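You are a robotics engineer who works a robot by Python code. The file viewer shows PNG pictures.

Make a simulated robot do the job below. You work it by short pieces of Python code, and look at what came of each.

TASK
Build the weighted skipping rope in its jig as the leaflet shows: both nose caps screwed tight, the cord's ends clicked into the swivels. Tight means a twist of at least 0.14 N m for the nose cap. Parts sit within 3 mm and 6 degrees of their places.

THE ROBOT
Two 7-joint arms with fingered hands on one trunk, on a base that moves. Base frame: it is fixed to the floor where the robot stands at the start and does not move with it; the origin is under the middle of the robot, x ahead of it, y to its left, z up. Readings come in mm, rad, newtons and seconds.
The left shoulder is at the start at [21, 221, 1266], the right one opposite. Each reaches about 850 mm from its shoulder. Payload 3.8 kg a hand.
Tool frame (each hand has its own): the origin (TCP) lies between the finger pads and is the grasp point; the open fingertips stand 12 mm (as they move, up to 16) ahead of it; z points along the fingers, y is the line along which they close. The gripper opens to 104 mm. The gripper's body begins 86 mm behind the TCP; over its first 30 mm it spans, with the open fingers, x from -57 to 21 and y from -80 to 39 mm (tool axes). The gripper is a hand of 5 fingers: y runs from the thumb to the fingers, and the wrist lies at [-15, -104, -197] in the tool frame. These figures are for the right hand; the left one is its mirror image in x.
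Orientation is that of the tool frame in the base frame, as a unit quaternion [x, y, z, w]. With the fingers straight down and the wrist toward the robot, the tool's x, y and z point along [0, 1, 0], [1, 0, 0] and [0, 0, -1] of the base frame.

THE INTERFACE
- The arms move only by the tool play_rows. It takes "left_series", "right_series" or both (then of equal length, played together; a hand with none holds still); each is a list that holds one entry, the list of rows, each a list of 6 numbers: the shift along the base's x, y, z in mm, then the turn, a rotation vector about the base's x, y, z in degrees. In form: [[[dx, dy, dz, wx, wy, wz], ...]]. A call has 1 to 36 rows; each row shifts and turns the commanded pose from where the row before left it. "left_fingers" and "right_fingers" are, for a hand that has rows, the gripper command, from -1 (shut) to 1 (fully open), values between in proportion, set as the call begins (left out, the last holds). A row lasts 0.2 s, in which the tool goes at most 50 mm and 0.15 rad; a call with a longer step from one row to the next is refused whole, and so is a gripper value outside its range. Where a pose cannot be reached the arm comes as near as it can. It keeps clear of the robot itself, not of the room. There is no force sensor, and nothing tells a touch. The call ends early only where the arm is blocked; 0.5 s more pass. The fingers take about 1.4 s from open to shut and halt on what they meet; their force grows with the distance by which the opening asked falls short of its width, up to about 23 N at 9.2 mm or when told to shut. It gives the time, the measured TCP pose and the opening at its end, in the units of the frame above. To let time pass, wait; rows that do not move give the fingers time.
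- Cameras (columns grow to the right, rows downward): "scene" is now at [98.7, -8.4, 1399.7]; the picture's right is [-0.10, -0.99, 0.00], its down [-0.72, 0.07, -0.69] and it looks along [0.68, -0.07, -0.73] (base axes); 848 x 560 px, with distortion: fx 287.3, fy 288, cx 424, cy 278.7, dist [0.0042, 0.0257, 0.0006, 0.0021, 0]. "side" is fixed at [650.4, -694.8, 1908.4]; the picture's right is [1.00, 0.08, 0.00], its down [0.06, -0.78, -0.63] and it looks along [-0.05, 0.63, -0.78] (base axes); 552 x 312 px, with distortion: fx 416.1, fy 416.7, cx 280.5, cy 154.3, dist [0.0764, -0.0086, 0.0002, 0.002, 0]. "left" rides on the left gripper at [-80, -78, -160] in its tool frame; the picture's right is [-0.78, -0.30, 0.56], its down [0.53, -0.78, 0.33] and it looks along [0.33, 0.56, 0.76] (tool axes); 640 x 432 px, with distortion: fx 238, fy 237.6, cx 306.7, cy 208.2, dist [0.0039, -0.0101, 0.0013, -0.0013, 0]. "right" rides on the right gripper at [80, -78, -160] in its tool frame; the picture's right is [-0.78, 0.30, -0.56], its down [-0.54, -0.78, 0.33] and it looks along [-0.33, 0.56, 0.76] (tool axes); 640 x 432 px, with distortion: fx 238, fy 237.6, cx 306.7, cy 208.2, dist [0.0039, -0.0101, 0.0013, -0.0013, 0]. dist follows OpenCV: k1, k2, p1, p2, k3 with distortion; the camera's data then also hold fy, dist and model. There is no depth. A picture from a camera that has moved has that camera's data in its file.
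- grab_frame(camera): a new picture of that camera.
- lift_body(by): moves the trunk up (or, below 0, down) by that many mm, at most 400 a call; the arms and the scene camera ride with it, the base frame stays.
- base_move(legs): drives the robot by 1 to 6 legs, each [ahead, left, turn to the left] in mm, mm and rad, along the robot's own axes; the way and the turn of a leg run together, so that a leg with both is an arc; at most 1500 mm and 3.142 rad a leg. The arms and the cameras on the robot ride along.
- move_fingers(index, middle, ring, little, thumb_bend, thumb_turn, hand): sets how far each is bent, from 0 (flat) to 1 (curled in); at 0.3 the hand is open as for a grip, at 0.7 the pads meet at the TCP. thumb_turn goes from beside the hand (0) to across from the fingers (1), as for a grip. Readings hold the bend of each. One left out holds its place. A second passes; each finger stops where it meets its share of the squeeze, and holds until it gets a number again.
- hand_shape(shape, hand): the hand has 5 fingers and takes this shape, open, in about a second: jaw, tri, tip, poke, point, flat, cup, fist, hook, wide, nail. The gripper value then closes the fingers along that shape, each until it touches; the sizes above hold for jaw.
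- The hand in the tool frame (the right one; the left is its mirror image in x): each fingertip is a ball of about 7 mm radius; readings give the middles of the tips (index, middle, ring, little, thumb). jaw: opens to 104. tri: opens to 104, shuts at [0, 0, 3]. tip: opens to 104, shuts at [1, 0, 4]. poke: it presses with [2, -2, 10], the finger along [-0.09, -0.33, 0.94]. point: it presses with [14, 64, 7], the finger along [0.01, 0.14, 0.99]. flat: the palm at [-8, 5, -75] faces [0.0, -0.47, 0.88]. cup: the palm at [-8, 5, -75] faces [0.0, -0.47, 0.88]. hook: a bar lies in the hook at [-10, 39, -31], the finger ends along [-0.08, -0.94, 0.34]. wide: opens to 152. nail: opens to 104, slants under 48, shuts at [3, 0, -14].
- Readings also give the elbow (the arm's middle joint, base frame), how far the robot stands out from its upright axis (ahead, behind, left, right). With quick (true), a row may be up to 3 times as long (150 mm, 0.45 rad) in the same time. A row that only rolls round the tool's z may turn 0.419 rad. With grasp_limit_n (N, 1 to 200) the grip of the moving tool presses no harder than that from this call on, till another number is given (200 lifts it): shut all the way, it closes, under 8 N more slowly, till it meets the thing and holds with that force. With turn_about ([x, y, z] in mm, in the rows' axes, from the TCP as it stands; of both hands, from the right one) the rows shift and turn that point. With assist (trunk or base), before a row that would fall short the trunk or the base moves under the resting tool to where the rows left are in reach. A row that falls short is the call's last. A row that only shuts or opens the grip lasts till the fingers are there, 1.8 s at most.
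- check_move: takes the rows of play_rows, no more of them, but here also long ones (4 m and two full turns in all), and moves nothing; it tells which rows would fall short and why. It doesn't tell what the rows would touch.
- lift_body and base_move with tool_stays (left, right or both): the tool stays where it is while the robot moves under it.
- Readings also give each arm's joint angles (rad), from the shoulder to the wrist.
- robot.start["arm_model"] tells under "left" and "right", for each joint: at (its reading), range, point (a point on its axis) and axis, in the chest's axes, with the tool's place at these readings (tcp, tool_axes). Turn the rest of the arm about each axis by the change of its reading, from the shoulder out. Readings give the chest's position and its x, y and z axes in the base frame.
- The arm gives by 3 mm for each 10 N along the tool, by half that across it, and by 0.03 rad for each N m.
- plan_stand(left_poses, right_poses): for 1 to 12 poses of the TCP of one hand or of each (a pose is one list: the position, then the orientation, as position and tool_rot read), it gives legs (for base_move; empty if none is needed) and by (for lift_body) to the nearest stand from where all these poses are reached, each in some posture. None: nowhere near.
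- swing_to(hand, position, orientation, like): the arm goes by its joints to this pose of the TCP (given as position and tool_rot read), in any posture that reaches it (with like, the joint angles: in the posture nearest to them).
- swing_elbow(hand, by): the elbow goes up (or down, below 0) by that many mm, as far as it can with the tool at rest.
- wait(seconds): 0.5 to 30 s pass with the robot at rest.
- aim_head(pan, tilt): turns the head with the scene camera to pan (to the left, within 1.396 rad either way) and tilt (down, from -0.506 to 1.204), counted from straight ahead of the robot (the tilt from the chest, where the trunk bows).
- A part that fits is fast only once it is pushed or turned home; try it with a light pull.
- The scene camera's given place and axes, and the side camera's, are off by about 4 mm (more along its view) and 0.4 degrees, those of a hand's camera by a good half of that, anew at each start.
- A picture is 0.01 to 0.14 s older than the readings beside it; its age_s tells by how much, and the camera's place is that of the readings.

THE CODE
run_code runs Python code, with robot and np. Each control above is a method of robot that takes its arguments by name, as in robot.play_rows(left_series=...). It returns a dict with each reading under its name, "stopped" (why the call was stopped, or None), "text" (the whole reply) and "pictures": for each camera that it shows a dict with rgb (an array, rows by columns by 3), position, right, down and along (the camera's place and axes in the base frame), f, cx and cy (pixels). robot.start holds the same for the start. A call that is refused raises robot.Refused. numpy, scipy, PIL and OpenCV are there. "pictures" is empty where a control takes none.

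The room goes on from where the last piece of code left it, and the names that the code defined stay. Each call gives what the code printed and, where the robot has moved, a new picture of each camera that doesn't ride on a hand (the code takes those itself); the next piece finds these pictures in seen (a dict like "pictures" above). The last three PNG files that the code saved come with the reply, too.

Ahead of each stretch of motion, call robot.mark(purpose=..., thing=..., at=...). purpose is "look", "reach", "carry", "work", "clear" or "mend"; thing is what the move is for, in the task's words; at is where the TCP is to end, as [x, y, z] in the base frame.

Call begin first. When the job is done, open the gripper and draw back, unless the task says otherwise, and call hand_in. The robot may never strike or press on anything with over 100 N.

Request:
begin()

```text
The code runs in /workdir/runs/start0.
time: 0.0
left_position: [441.1, 235.5, 1072.3]
left_tool_rot: [0.707, 0.707, 0.0, 0.0]
left_opening: 103.9
left_shape: jaw
left_bend: [0.3, 0.3, 0.3, 0.3, 0.3, 0.97]
left_fingertips: [[-6.5, 57.8, 3.1], [11.3, 58.3, 3.7], [27.7, 59.7, 0.0], [43.1, 56.7, -20.0], [0.0, -58.5, 2.7]]
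left_joint angles: [0.421, 0.752, -0.194, 2.267, 0.649, -1.731, 0.586]
left_elbow: [128.6, 416.2, 1075.6]
right_position: [463.8, -157.6, 1052.6]
right_tool_rot: [0.708, 0.707, -0.001, 0.0]
right_opening: 103.7
right_shape: jaw
right_bend: [0.3, 0.3, 0.3, 0.3, 0.3, 0.97]
right_fingertips: [[5.6, 58.5, 3.0], [-11.3, 60.1, 3.7], [-28.3, 59.4, 0.2], [-43.0, 56.5, -17.8], [0.3, -59.2, 2.6]]
right_joint angles: [1.316, 1.019, -1.306, 2.175, 0.867, -1.393, 1.155]
right_elbow: [192.6, -454.2, 1221.4]
trunk travel left (down, up): [-338.0, 118.0]
robot x, y, heading: [0.1, -0.1, -0.0]
stands out: [540.0, 316.0, 495.0, 523.0]
chest position: [-18.9, -0.0, 1268.1]
chest axes: [[0.9993, 0.0, -0.0385], [0.0, 1.0, 0.0], [0.0385, 0.0, 0.9993]]
head pan, tilt: [-0.101, 0.777]
at 0 s; pictures: scene, side
```

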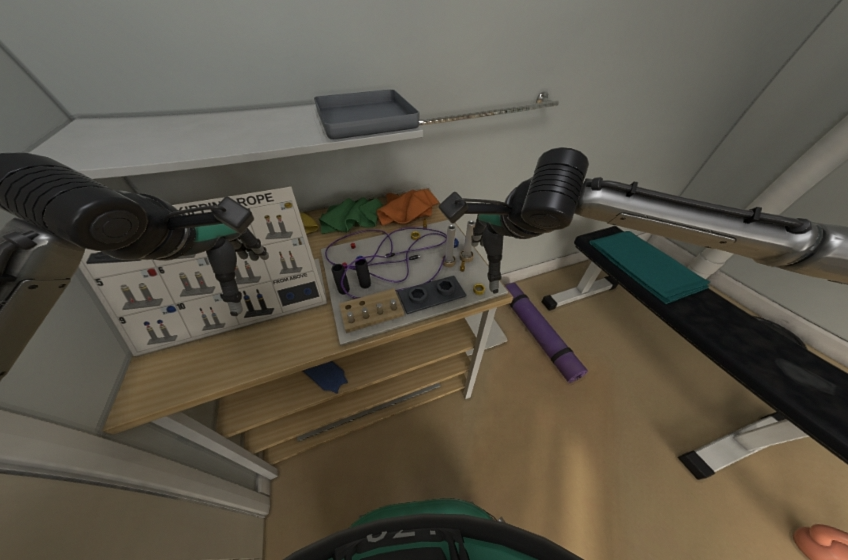

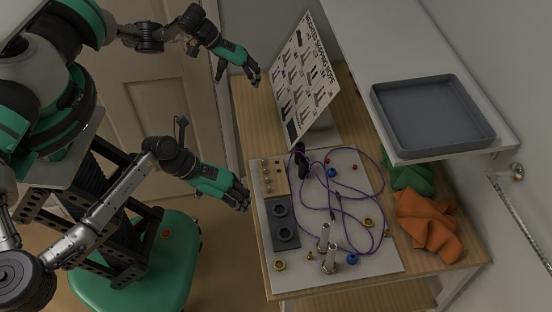

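```python
from PIL import Image
import cv2, json
print(robot.start.keys())
P=robot.start['pictures']
for k,v in P.items():
    print(k,{a:(b if a!='rgb' else b.shape) for a,b in v.items()})
def save(im,name,box=None,s=1):
    a=im['rgb'] if isinstance(im,dict) else im
    I=Image.fromarray(np.asarray(a).astype(np.uint8))
    if box: I=I.crop(box)
    I=I.resize((int(I.width*s),int(I.height*s)),Image.LANCZOS)
    I.save(name)
L=robot.grab_frame(camera='left'); R=robot.grab_frame(camera='right')
print(L.keys())
L0=L['pictures']['left'];R0=R['pictures']['right']
save(L0,'l.png',s=2);save(R0,'r.png',s=2)
save(P['scene'],'s.png',(300,190,540,360),5)
print(robot.start['arm_model'])
```

```text
dict_keys(['stopped', 'text', 'time', 'left_position', 'left_tool_rot', 'left_opening', 'left_shape', 'left_bend', 'left_fingertips', 'left_joint angles', 'left_elbow', 'right_position', 'right_tool_rot', 'right_opening', 'right_shape', 'right_bend', 'right_fingertips', 'right_joint angles', 'right_elbow', 'trunk travel left (down, up)', 'robot x, y, heading', 'stands out', 'chest position', 'chest axes', 'head pan, tilt', 'pictures', 'arm_model'])
scene {'position': array([  98.7,   -8.4, 1399.7]), 'right': array([-0.1014, -0.9948,  0.0039]), 'down': array([-0.7244,  0.0711, -0.6857]), 'along': array([ 0.6818, -0.0723, -0.7279]), 'f': 287.3, 'cx': 424.0, 'cy': 278.7, 'fy': 288.0, 'dist': array([0.0042, 0.0257, 0.0006, 0.0021, 0.    ]), 'model': 'radial', 'age_s': 0.113, 'rgb': (560, 848, 3)}
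right {'position': array([ 385.4,  -76.9, 1211.2]), 'right': array([ 0.2956, -0.7765,  0.5563]), 'down': array([-0.7779, -0.5337, -0.3317]), 'along': array([ 0.5545, -0.3347, -0.7618]), 'f': 238.0, 'cx': 306.7, 'cy': 208.2, 'fy': 237.6, 'dist': array([ 0.0039, -0.0101,  0.0013, -0.0013,  0.    ]), 'model': 'radial', 'age_s': 0.1, 'rgb': (432, 640, 3)}
left {'position': array([ 365.1,  153.9, 1230.8]), 'right': array([-0.2967, -0.7757, -0.5569]), 'down': array([-0.7775,  0.5349, -0.3307]), 'along': array([ 0.5545,  0.3349, -0.7619]), 'f': 238.0, 'cx': 306.7, 'cy': 208.2, 'fy': 237.6, 'dist': array([ 0.0039, -0.0101,  0.0013, -0.0013,  0.    ]), 'model': 'radial', 'age_s': 0.095, 'rgb': (432, 640, 3)}
side {'position': array([ 650.4, -694.8, 1908.4]), 'right': array([0.9966, 0.0826, 0.    ]), 'down': array([ 0.0643, -0.776 , -0.6275]), 'along': array([-0.0518,  0.6253, -0.7786]), 'f': 416.1, 'cx': 280.5, 'cy': 154.3, 'fy': 416.7, 'dist': array([ 0.0764, -0.0086,  0.0002,  0.002 ,  0.    ]), 'model': 'radial', 'age_s': 0.097, 'rgb': (312, 552, 3)}
dict_keys(['stopped', 'text', 'taken', 'pictures'])
{'left': {'at': [0.42062, 0.75171, -0.19338, 2.26718, 0.64944, -1.73067, 0.58556], 'range': [[-1.15192, 2.96706], [-0.40143, 2.56563], [-2.56563, 2.56563], [0.03491, 2.51327], [-2.86234, 2.86234], [-2.00713, 2.00713], [-3.00197, 3.00197]], 'point': [[39.8, 152.1, 0.3], [39.8, 221.1, 0.3], [65.9, 280.9, -58.2], [155.0, 416.3, -186.2], [236.1, 371.9, -128.4], [355.9, 250.2, 15.0], [390.6, 250.2, -27.6]], 'axis': [[0.0, -1.0, 0.0], [0.9128, 0.0, 0.4085], [-0.2984, -0.6829, 0.6668], [0.0983, -0.7169, -0.6902], [-0.5369, 0.5457, -0.6433], [-0.4284, -0.8333, -0.3494], [-0.6321, 0.0, 0.7749]], 'slides': [False, False, False, False, False, False, False], 'tcp': [467.8, 235.2, -178.0], 'tool_axes':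 [[0.0001, 1.0, 0.0], [0.9993, -0.0001, 0.0384], [0.0384, 0.0, -0.9993]]}, 'right': {'at': [1.31528, 1.01945, -1.30481, 2.17555, 0.86691, -1.39277, 1.15541], 'range': [[-1.15192, 2.96706], [-0.40143, 2.56563], [-2.56563, 2.56563], [0.03491, 2.51327], [-2.86234, 2.86234], [-2.00713, 2.00713], [-3.00197, 3.00197]], 'point': [[39.8, -152.1, 0.3], [39.8, -221.1, 0.2], [84.2, -295.7, -11.3], [213.3, -454.9, -37.0], [284.2, -372.7, -27.5], [378.0, -171.9, -2.2], [412.8, -171.9, -44.8]], 'axis': [[0.0, -1.0, 0.0], [-0.2527, 0.0, -0.9676], [0.5069, -0.8518, -0.1324], [0.0272, -0.1377, 0.9901], [0.4206, 0.9001, 0.1136], [0.7089, -0.4042, 0.578], [0.6317, -0.0006, -0.7752]], 'slides': [False, False, False, False, False, False, False], 'tcp': [489.9, -157.0, -195.3], 'tool_axes': [[0.0009, 1.0, 0.0], [0.9993, -0.0009, 0.0379], [0.0379, -0.0001, -0.9993]]}}
at 0 s; pictures: l.png, r.png, s.png
```

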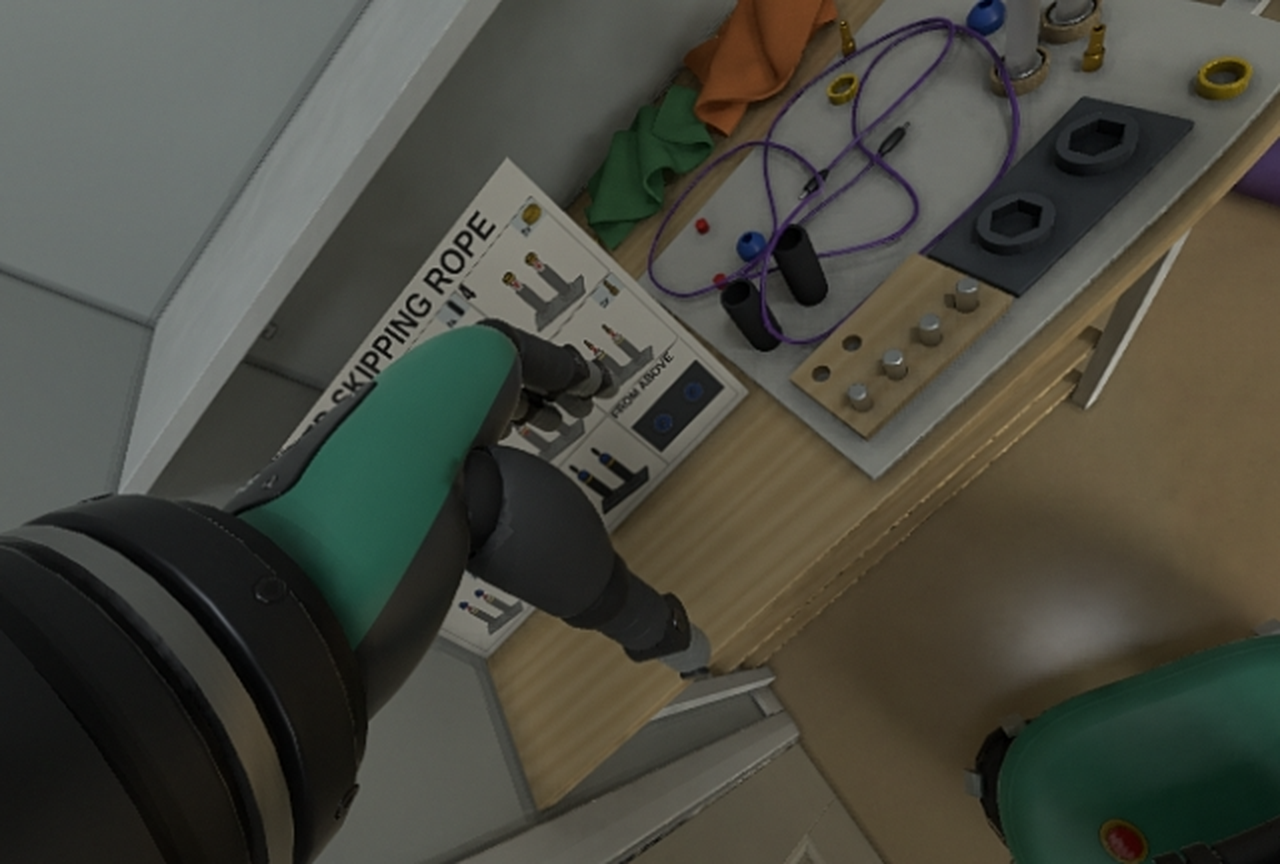

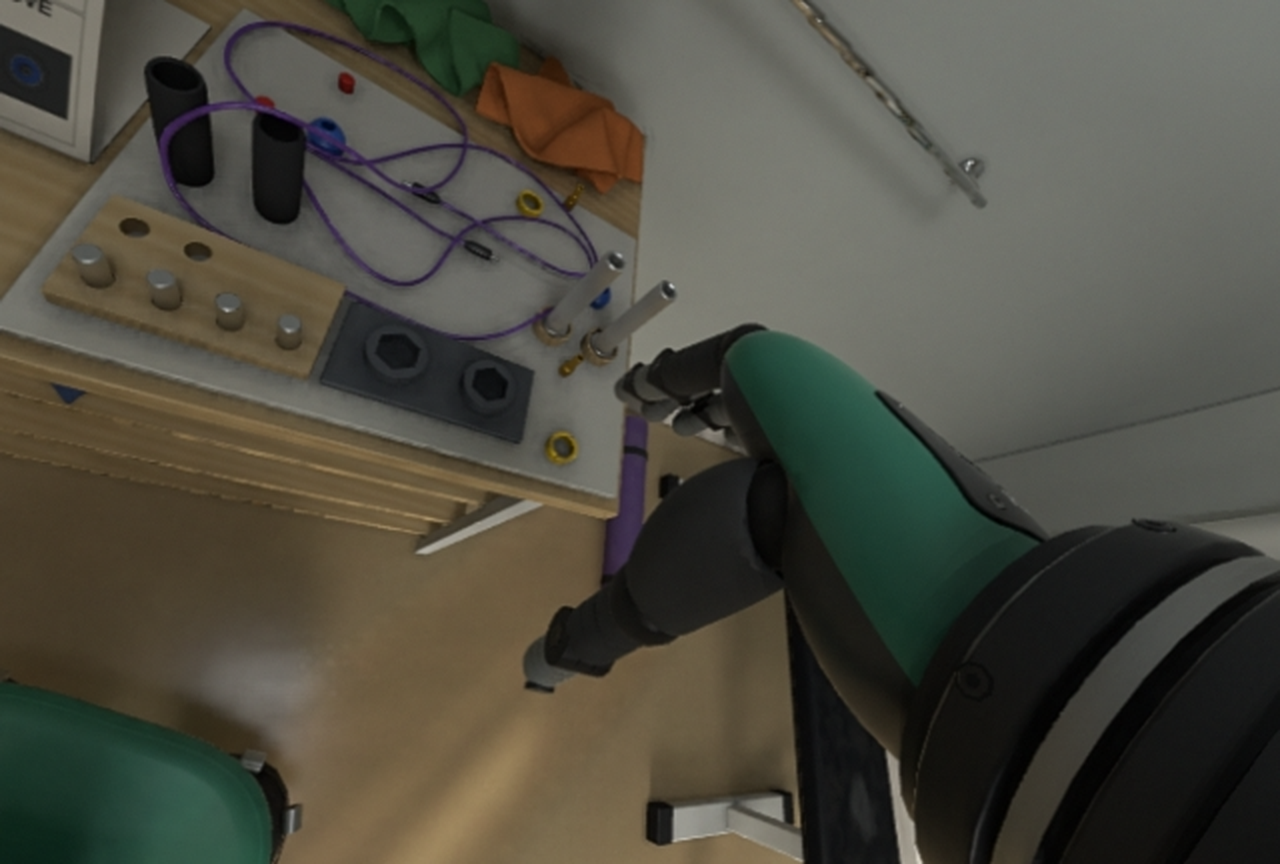

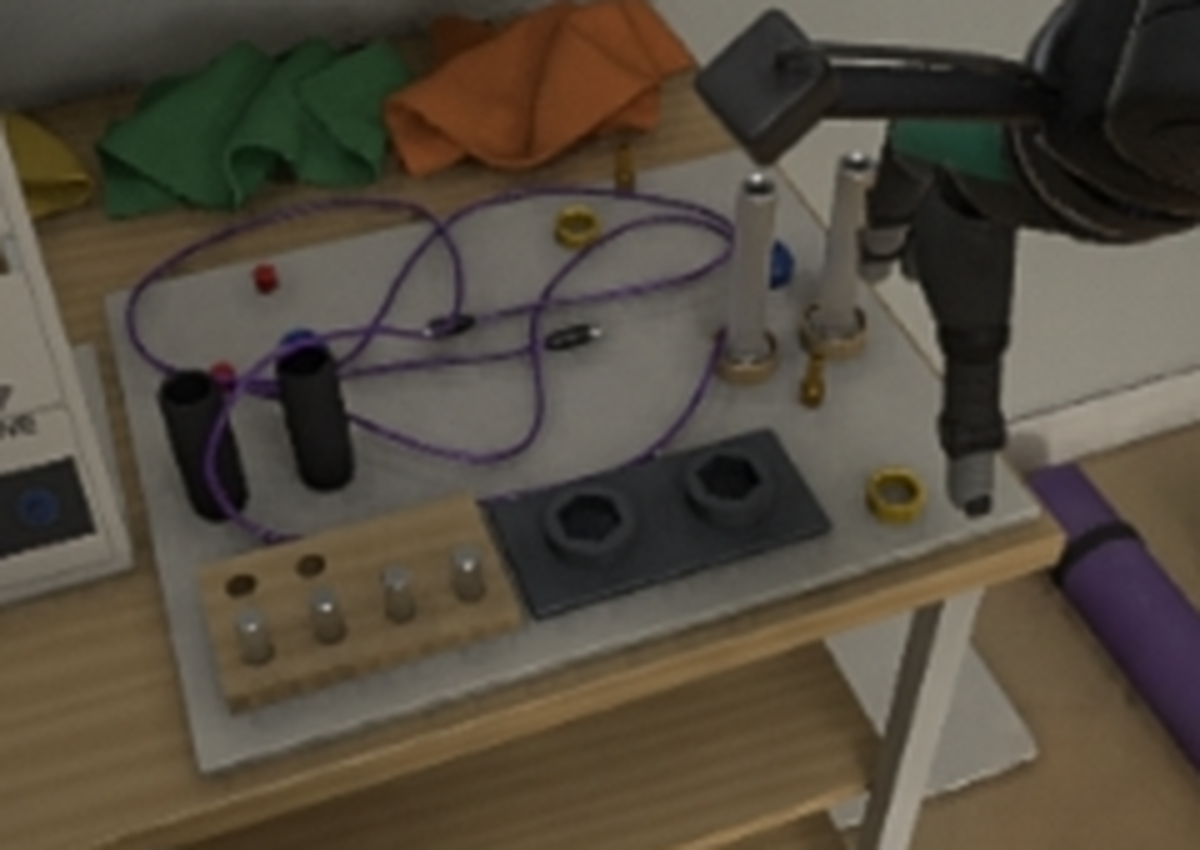

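```python
save(P['scene'],'s.png',(70,170,340,370),5)
save(P['side'],'d.png',(240,0,420,312),4)
save(L0,'l.png',(200,70,390,340),5)
```

```text
at 0 s; pictures: s.png, d.png, l.png
```

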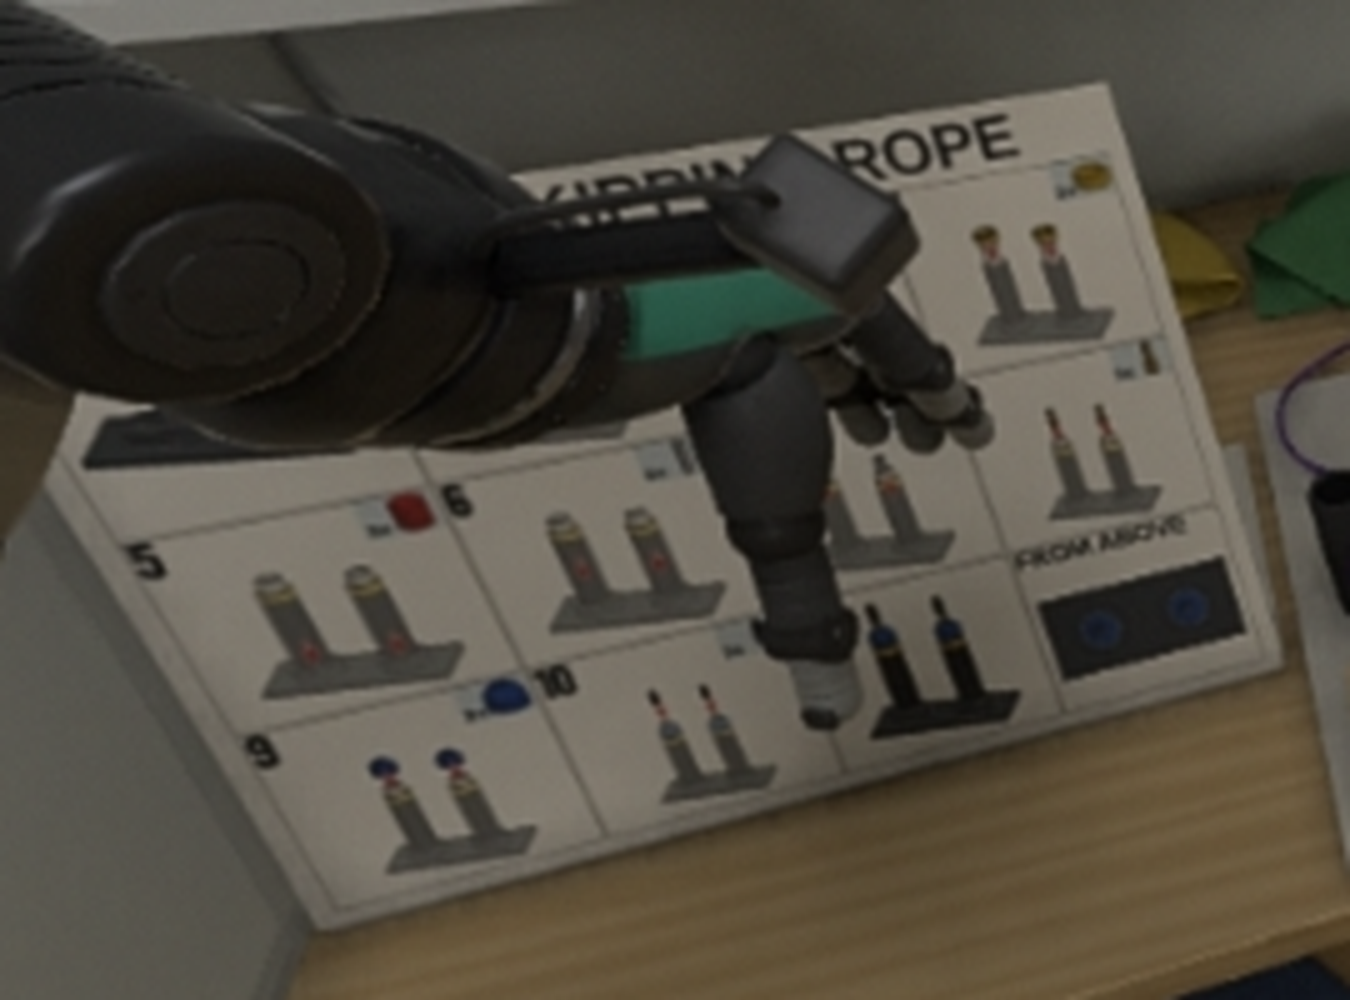

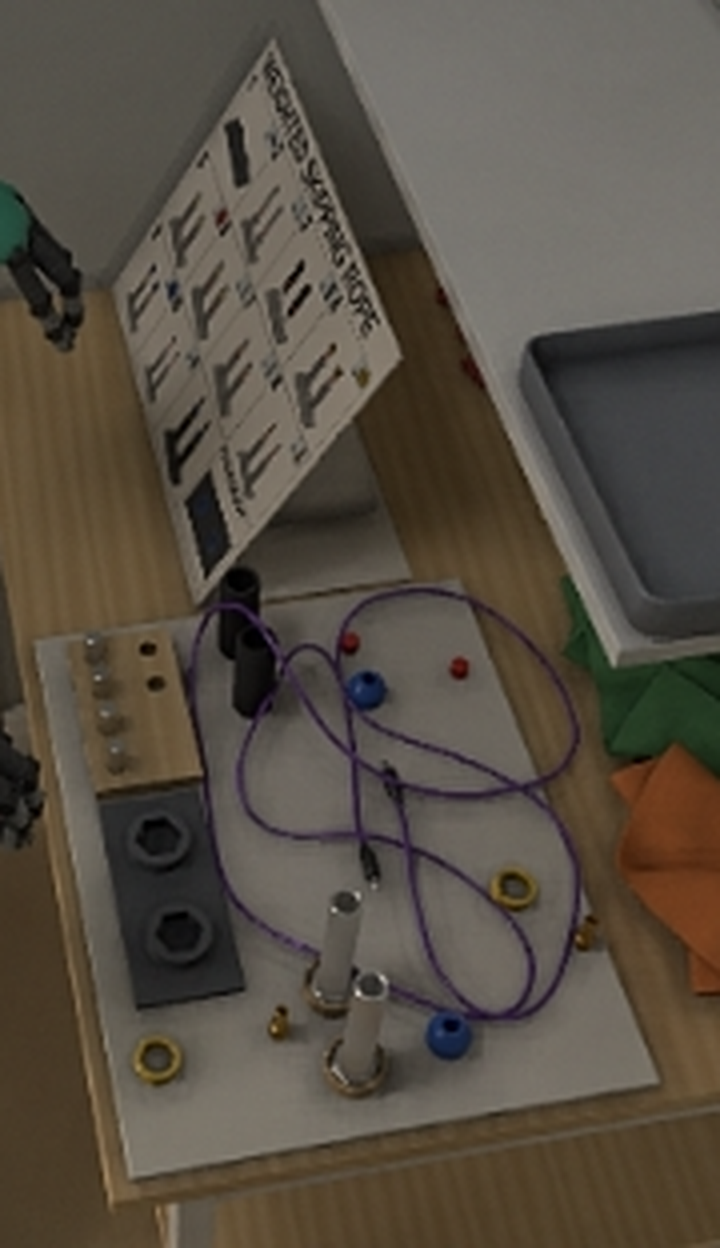

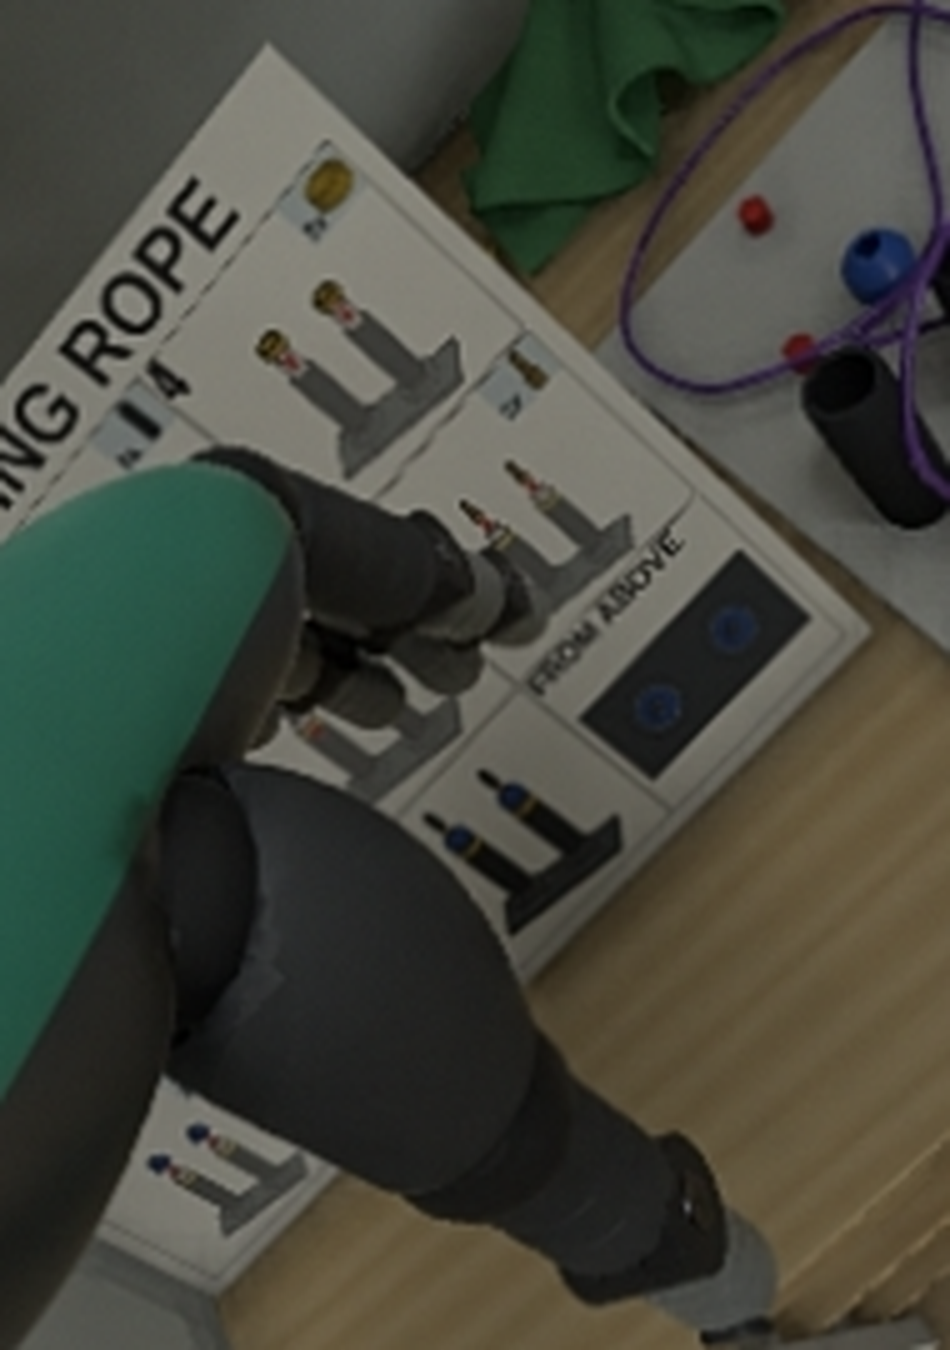

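```python
from scipy.spatial.transform import Rotation as Rot
def K(c): return np.array([[c['f'],0,c['cx']],[0,c['fy'],c['cy']],[0,0,1.]])
def Rc(c):
    M=np.array([c['right'],c['down'],c['along']],float)
    u,s,vt=np.linalg.svd(M); return u@vt
def ray(c,uv):
    p=cv2.undistortPoints(np.array([[uv]],float),K(c),np.array(c['dist'],float))[0,0]
    d=Rc(c).T@np.array([p[0],p[1],1.]); return np.array(c['position'],float),d/np.linalg.norm(d)
def proj(c,X):
    X=np.atleast_2d(np.array(X,float)); Y=(X-c['position'])@Rc(c).T
    p,_=cv2.projectPoints(Y,np.zeros(3),np.zeros(3),K(c),np.array(c['dist'],float)); return p[:,0].squeeze()
def onz(c,uv,z):
    o,d=ray(c,uv); return o+d*(z-o[2])/d[2]
def tri(*obs):
    A=np.zeros((3,3));b=np.zeros(3)
    for c,uv in obs:
        o,d=ray(c,uv);M=np.eye(3)-np.outer(d,d);A+=M;b+=M@o
    X=np.linalg.solve(A,b)
    return X.round(1),[ (proj(c,X)-uv).round(1).tolist() for c,uv in obs]
S0=P['scene'];D0=P['side']
def sc(x,y): return (300+x/5-.5,190+y/5-.5)
def sd(x,y): return (240+x/4-.5,y/4-.5)
def h2(x,y): return (x/2-.5,y/2-.5)
pts={
'matNL':[(S0,sc(203,770)),(D0,sd(35,641)),(L0,h2(876,477))],
'matNR':[(S0,sc(1040,515)),(D0,sd(133,1175)),(R0,h2(616,497))],
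'matFL':[(S0,sc(106,297)),(D0,sd(458,580)),(R0,h2(245,10))],
'ring1':[(S0,sc(896,489)),(D0,sd(158,1057)),(R0,h2(562,446)),(L0,h2(1225,74))],
'ring2':[(S0,sc(577,223)),(D0,sd(514,886)),(R0,h2(530,201)),(L0,h2(843,86))],
'tube1top':[(S0,sc(759,185)),(D0,sd(345,903)),(R0,h2(615,261))],
'tube2top':[(S0,sc(856,163)),(D0,sd(372,984)),(R0,h2(667,291))],
'sockL':[(S0,sc(589,518)),(D0,sd(158,836)),(R0,h2(396,351)),(L0,h2(1014,219))],
'sockR':[(S0,sc(726,477)),(D0,sd(178,930)),(R0,h2(489,382)),(L0,h2(1097,140))],
'sleeve1':[(S0,sc(188,386)),(D0,sd(240,580)),(R0,h2(174,74)),(L0,h2(738,293))],
'sleeve2':[(S0,sc(305,362)),(D0,sd(254,638)),(R0,h2(279,126)),(L0,h2(791,238))],
'leafTR':[(S0,(70+1107/5,170+83/5)),(D0,sd(401,356)),(L0,h2(507,158))],
'leafBR':[(S0,(70+1279/5,170+664/5)),(D0,sd(197,603)),(L0,h2(747,394))],
'leafBL':[(S0,(70+318/5,170+928/5)),(D0,sd(108,288)),(L0,h2(487,658))],
}
for k,v in pts.items(): print(k,*tri(*v))
```

```text
matNL [471.  147.9 813. ] [[0.1, -3.0], [-0.5, 1.1], [-0.3, 3.6]]
matNR [ 592.9 -287.8  803.7] [[-1.4, -2.6], [-1.1, 1.5], [-1.6, 1.6]]
matFL [824.7 249.  806.4] [[-1.6, -2.1], [-0.5, 1.2], [-0.4, 2.3]]
ring1 [ 604.1 -209.2  820.1] [[-0.8, -2.3], [-0.6, 0.6], [0.4, 1.2], [-0.7, 3.1]]
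ring2 [853.3 -55.1 820.7] [[-0.8, -2.3], [-1.1, 0.8], [0.6, 1.9], [-1.2, 2.1]]
tube1top [ 723.  -144.8  936.3] [[-1.0, -1.5], [-0.4, 0.7], [-0.6, 1.7]]
tube2top [ 739.9 -201.7  935. ] [[-1.0, -1.7], [-0.7, 1.1], [-0.9, 1.0]]
sockL [590.  -41.5 832.8] [[-0.6, -2.7], [-0.6, 0.6], [0.6, 1.2], [-0.4, 3.4]]
sockR [ 611.2 -117.4  832.3] [[-0.5, -2.4], [-0.5, 0.5], [-0.1, 2.0], [-1.3, 2.5]]
sleeve1 [637.3 154.7 900.7] [[-0.5, -2.6], [-0.9, 1.0], [1.2, 2.2], [-1.4, 2.1]]
sleeve2 [651.1  97.2 901.2] [[-0.4, -3.2], [-1.0, 1.0], [0.4, 2.8], [-1.6, 2.5]]
leafTR [ 746.4  237.1 1063.5] [[-1.2, -3.3], [-0.9, 2.6], [-1.2, 2.5]]
leafBR [601.2 200.6 808.5] [[-0.7, -2.7], [-1.0, 1.8], [-0.8, 2.1]]
leafBL [488.8 594.  812.9] [[-0.5, -2.6], [0.4, 1.8], [-1.3, 3.5]]
at 0 s; pictures: none, as the robot has not moved
```

```python
print('tableNL',tri((L0,h2(540,808)),(S0,(103,432))))
print('tableNL z',onz(L0,h2(540,808),806),onz(S0,(103,432),806),onz(S0,(132,357),806))
print('shelfNR',tri((S0,(423,130)),(D0,sd(615,645))))
print('shelfNL',tri((S0,(75,119)),(L0,h2(155,322))))
print(onz(S0,(423,130),1200),onz(S0,(200,160),1200))
save(S0,'s.png',(0,60,430,520),2.5)
save(D0,'d.png',None,2.5)
```

```text
tableNL (array([346.7, 590.6, 768.4]), [[0.0, -0.0], [-0.0, -0.0]])
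tableNL z [348.22492997 555.19444729 806.        ] [331.94923947 554.89353475 806.        ] [483.35881691 597.50761744 806.        ]
shelfNR (array([ 860.5,  -79.2, 1134.5]), [[-2.0, -2.1], [-1.1, 2.7]])
shelfNL (array([ 917.8,  701.3, 1141.8]), [[2.2, -1.6], [0.1, 2.4]])
[ 661.43326778  -64.3631498  1200.        ] [ 564.68676899  285.44440098 1200.        ]
at 0 s; pictures: s.png, d.png
```

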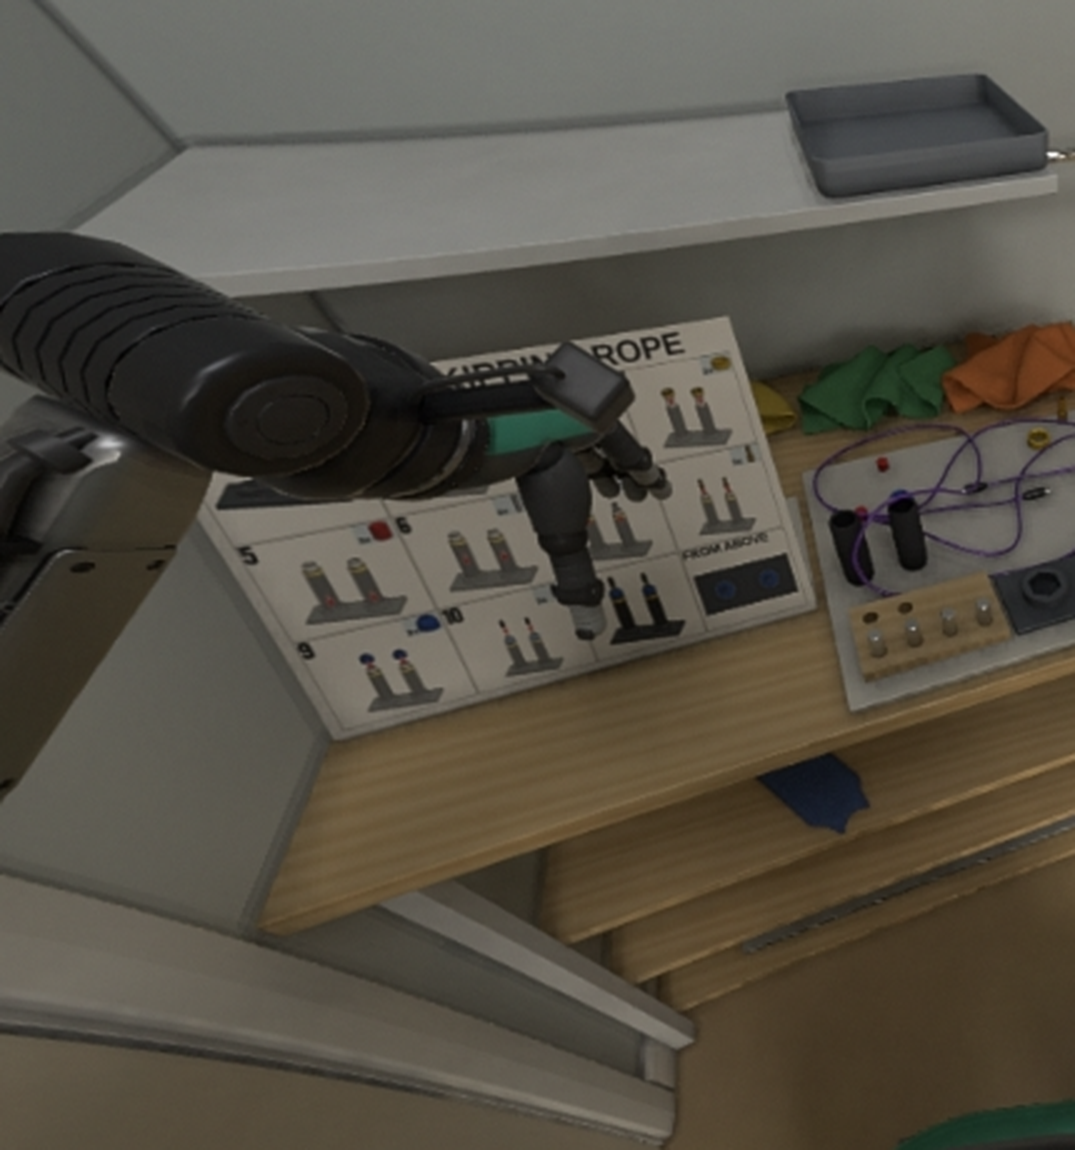

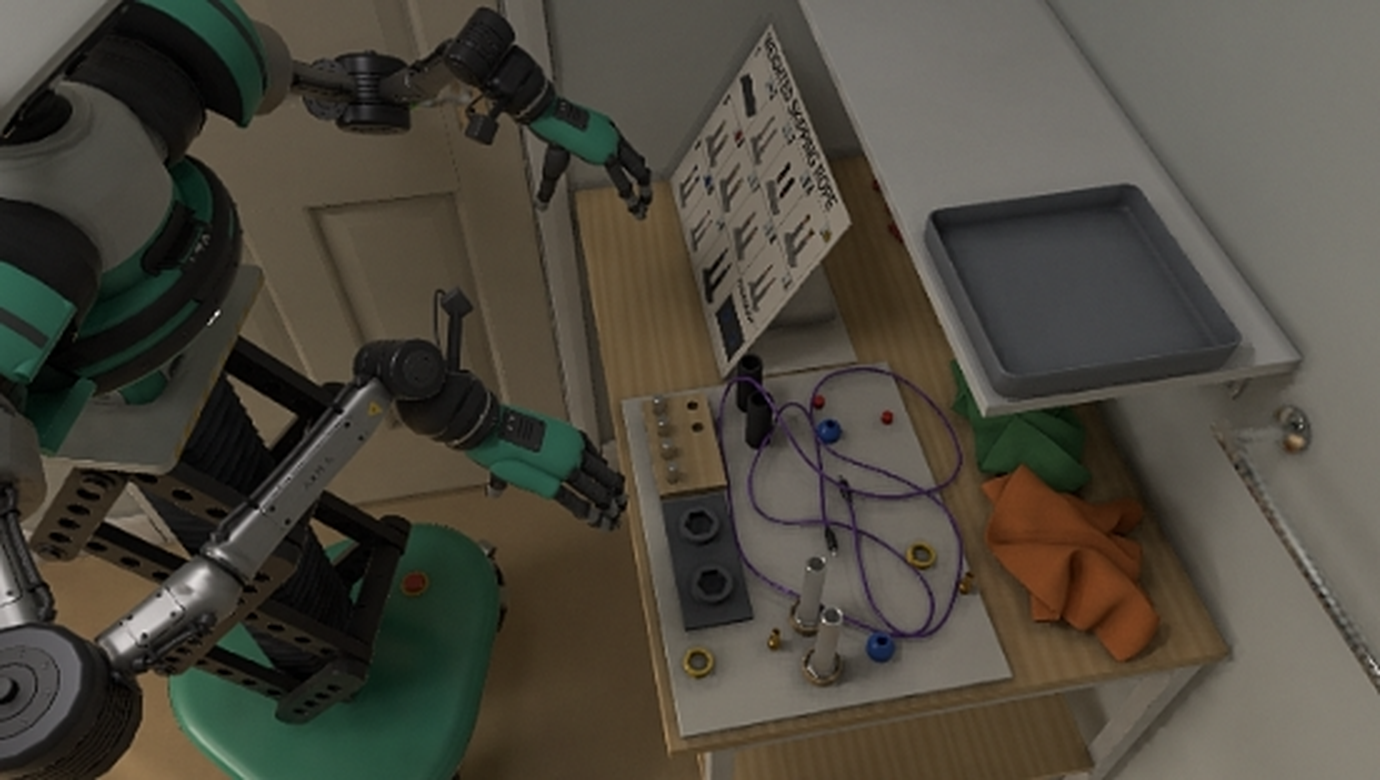

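```python
TH=np.radians(15.6)
Ta=np.array([np.cos(TH),np.sin(TH),0]);Tb=np.array([-np.sin(TH),np.cos(TH),0]);Tz=np.array([0,0,1.])
RT=np.array([Ta,Tb,Tz]).T
def W(a,b=None,z=None):
    v=np.array(a,float) if b is None else np.array([a,b,z],float)
    return v@RT.T
def T(p): return np.array(p,float)@RT
R_DOWN=np.array([[0,1,0],[1,0,0],[0,0,-1.]]).T
def ori(yaw=0,pitch=0,roll=0):
    # table-frame: yaw about z (left +), pitch: fingers swing forward (+), roll about a
    return RT@Rot.from_euler('ZYX',[yaw,-pitch,roll],degrees=True).as_matrix()@R_DOWN
def q(Rm): return Rot.from_matrix(Rm).as_quat().tolist()
for k,v in pts.items(): print(k,T(tri(*v)[0]).round(0))
Rp=[list(W(a,b,z))+q(ori()) for a,b,z in [(557,-199,1060),(557,-277,1060),(557,-199,900),(657,-334,920),(658,-393,920),(525,-364,818),(807,-282,818),(850,-330,825),(655,-22,890),(830,-50,818)]]
r=robot.plan_stand(right_poses=Rp); print(r)
Lp=[list(W(a,b,z))+q(ori()) for a,b,z in [(557,-199,1060),(655,-22,890),(830,-50,818)]]
r=robot.plan_stand(right_poses=Rp[:8],left_poses=Lp); print(r)
print(robot.check_move(right_series=[[[100,0,-100,0,0,0]]]))
```

```text
matNL [493.  16. 813.]
matNR [ 494. -437.  804.]
matFL [861.  18. 806.]
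ring1 [ 526. -364.  820.]
ring2 [ 807. -283.  821.]
tube1top [ 657. -334.  936.]
tube2top [ 658. -393.  935.]
sockL [ 557. -199.  833.]
sockR [ 557. -277.  832.]
sleeve1 [655. -22. 901.]
sleeve2 [653. -81. 901.]
leafTR [ 783.   28. 1064.]
leafBR [633.  32. 808.]
leafBL [631. 441. 813.]
{'stopped': None, 'text': 'legs: [[150.0, 150.0, 0.0]]\nby: -300.0', 'legs': [[150.0, 150.0, 0.0]], 'by': -300.0, 'pictures': {}}
{'stopped': None, 'text': 'legs: [[225.0, 0.0, 0.0]]\nby: -100.0', 'legs': [[225.0, 0.0, 0.0]], 'by': -100.0, 'pictures': {}}
{'stopped': None, 'text': 'every row is in reach\nright fingertips at the last pose, as now bent (base frame): [[621.0, -151.0, 950.0], [622.0, -168.0, 949.0], [622.0, -185.0, 953.0], [620.0, -200.0, 972.0], [504.0, -157.0, 951.0]]', 'every row is in reach': '', 'right fingertips at the last pose, as now bent (base frame)': [[621.0, -151.0, 950.0], [622.0, -168.0, 949.0], [622.0, -185.0, 953.0], [620.0, -200.0, 972.0], [504.0, -157.0, 951.0]], 'pictures': {}}
at 0 s; pictures: scene, side
```

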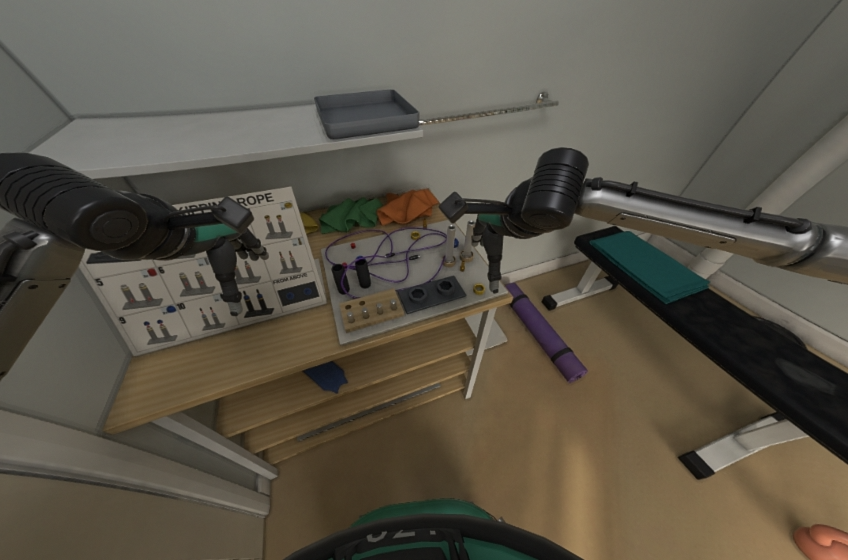

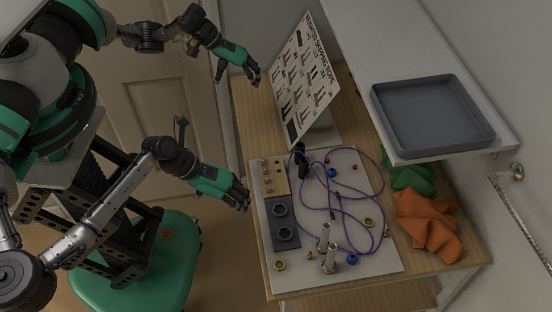

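```python
def s25(x,y): return (x/2.5-.5,y/2.5-.5)
print('button',tri((L0,h2(1122,843)),(D0,s25(414,583))))
print('sensor',tri((L0,h2(975,785)),(R0,h2(293,817))))
print('front top',onz(S0,(420,499),300),onz(S0,(420,499),400),onz(R0,h2(265,790),300))
X=tri((S0,(468,398)),(R0,h2(418,551)),(L0,h2(1084,406)));print('leg foot',X,T(X[0]))
X=tri((S0,(506,304)),(R0,h2(608,517)));print('table corner low',X,T(X[0]))
AM=robot.start['arm_model']
def fk(hand,qv,chest_p,chest_R,full=False):
    m=AM[hand]; Rm=np.eye(3); t=np.zeros(3); pts=[]
    for i in range(7):
        p=np.array(m['point'][i]);ax=np.array(m['axis'][i]);ax=ax/np.linalg.norm(ax)
        pts.append(Rm@p+t)
        Ri=Rot.from_rotvec(ax*(qv[i]-m['at'][i])).as_matrix()
        t=t+Rm@(p-Ri@p); Rm=Rm@Ri
    tcp=Rm@np.array(m['tcp'])+t; Rt=Rm@np.array(m['tool_axes']).T
    out=(chest_R@tcp+chest_p,chest_R@Rt)
    if full: return out+(np.array(pts)@chest_R.T+chest_p,)
    return out
st=robot.start
cp=np.array(st['chest position']);cR=np.array(st['chest axes']).T
for h in ['left','right']:
    print(fk(h,st[h+'_joint angles'],cp,cR,True))
```

```text
button (array([ 82.7, 136.6, 280.8]), [[1.1, 1.5], [0.8, 0.1]])
sensor (array([ 534. ,   68.3, 2002.6]), [[5.2, 10.6], [5.6, -10.0]])
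front top [218.58504203 -11.66583187 300.        ] [207.68342867 -11.36885707 400.        ] [ 210.45602033 -193.16147913  300.        ]
leg foot (array([ 630.5, -279.1,  -40.2]), [[-1.6, -1.6], [1.9, 1.7], [-0.5, 1.7]]) [ 532.21847643 -438.37261929  -40.2       ]
table corner low (array([ 598.7, -311.3,  740.1]), [[2.8, -1.8], [-4.1, -0.4]]) [ 492.93068858 -460.83480365  740.1       ]
(array([ 441.7418028 ,  235.29498209, 1072.15865369]), array([[-4.47981334e-04,  1.00007875e+00, -3.07161703e-04],
       [ 9.99999754e-01,  4.48078232e-04,  5.53001698e-04],
       [ 5.49301375e-04, -3.06913931e-04, -1.00007869e+00]]), array([[  20.88369   ,  152.1       , 1266.86749   ],
       [  20.88369   ,  221.1       , 1266.86749   ],
       [  44.72928789,  280.91857437, 1207.42874036],
       [ 128.87544974,  416.34985549, 1076.14365627],
       [ 212.14509151,  371.91105787, 1130.74759715],
       [ 337.38328934,  250.12871716, 1269.36156669],
       [ 370.40979564,  250.17111757, 1225.44860889]]))
(array([ 463.14801129, -157.03442547, 1053.8609476 ]), array([[ 6.21615154e-04,  1.00005938e+00, -1.14283965e-03],
       [ 9.99999794e-01, -6.23274977e-04, -9.79351360e-04],
       [-9.14193488e-04, -1.14232002e-03, -1.00005869e+00]]), array([[  20.88369   , -152.1       , 1266.86749   ],
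       [  20.87991195, -221.1       , 1266.76755725],
       [  64.84770936, -295.67935318, 1253.58813475],
       [ 192.95619473, -454.81537422, 1222.97248306],
       [ 264.16923606, -372.60717238, 1229.66856915],
       [ 358.87200773, -171.78990257, 1251.20364641],
       [ 391.98369805, -171.81934621, 1207.27568889]]))
at 0 s; pictures: none, as the robot has not moved
```

```python
tgt=W(180,-200,0)[:2]
h=TH/2
leg=np.array([[np.cos(h),np.sin(h)],[-np.sin(h),np.cos(h)]])@tgt/(np.sin(h)/h)
print(leg)
robot.mark(purpose='reach',thing='jig and parts of the skipping rope',at=W(644,-358,1053).tolist())
r=robot.base_move(legs=[[float(leg[0]),float(leg[1]),float(TH)]])
print(r['text'])
ST=r
```

```text
[ 206.1137846  -174.25851982]
time: 2.4
left_position: [588.3, 199.6, 1071.9]
left_tool_rot: [0.605, 0.796, -0.001, 0.001]
left_opening: 103.9
left_shape: jaw
left_bend: [0.3, 0.3, 0.3, 0.3, 0.3, 0.97]
left_fingertips: [[-6.5, 57.8, 3.1], [11.3, 58.3, 3.7], [27.7, 59.7, 0.0], [43.1, 56.7, -20.0], [0.0, -58.5, 2.7]]
left_joint angles: [0.422, 0.75, -0.194, 2.267, 0.649, -1.731, 0.585]
left_elbow: [239.8, 289.8, 1077.5]
right_position: [714.1, -171.7, 1055.4]
right_tool_rot: [0.606, 0.796, 0.0, 0.001]
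right_opening: 103.7
right_shape: jaw
right_bend: [0.3, 0.3, 0.3, 0.3, 0.3, 0.97]
right_fingertips: [[5.6, 58.5, 3.0], [-11.3, 60.1, 3.7], [-28.3, 59.4, 0.2], [-43.0, 56.5, -17.8], [0.3, -59.2, 2.6]]
right_joint angles: [1.314, 1.019, -1.306, 2.175, 0.866, -1.393, 1.155]
right_elbow: [533.6, -530.5, 1221.4]
trunk travel left (down, up): [-338.0, 118.0]
robot x, y, heading: [226.2, -144.4, 0.27]
stands out: [538.0, 330.0, 496.0, 521.0]
chest position: [207.6, -148.8, 1267.6]
chest axes: [[0.9632, 0.2663, -0.0368], [-0.2666, 0.9638, -0.0015], [0.0351, 0.0113, 0.9993]]
head pan, tilt: [-0.101, 0.777]
at 2 s; pictures: scene, side
```

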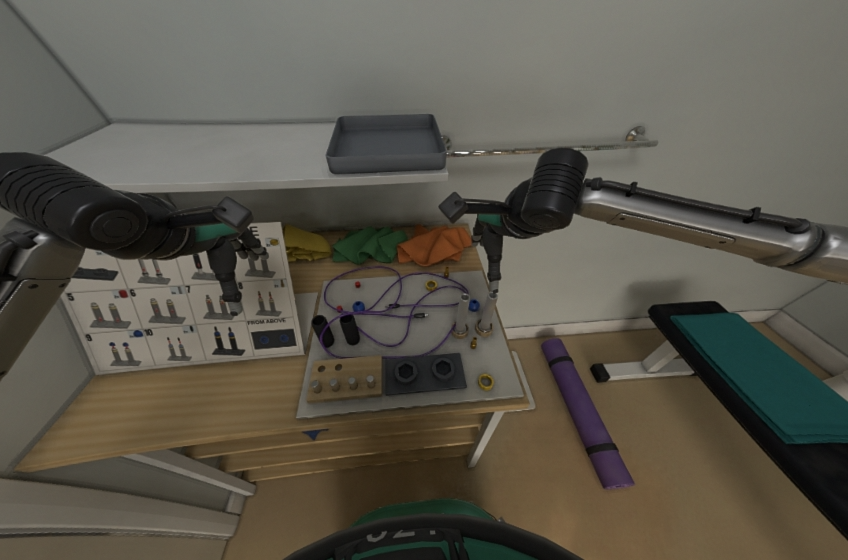

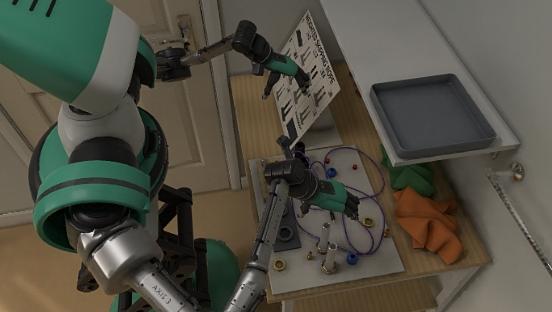

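```python
def grab(c): return robot.grab_frame(camera=c)['pictures'][c]
S1=seen['scene'];D1=seen['side'];L1=grab('left');R1=grab('right')
save(L1,'l.png',s=2);save(R1,'r.png',s=2);save(S1,'s.png',(290,240,540,420),5)
```

```text
at 2 s; pictures: l.png, r.png, s.png
```

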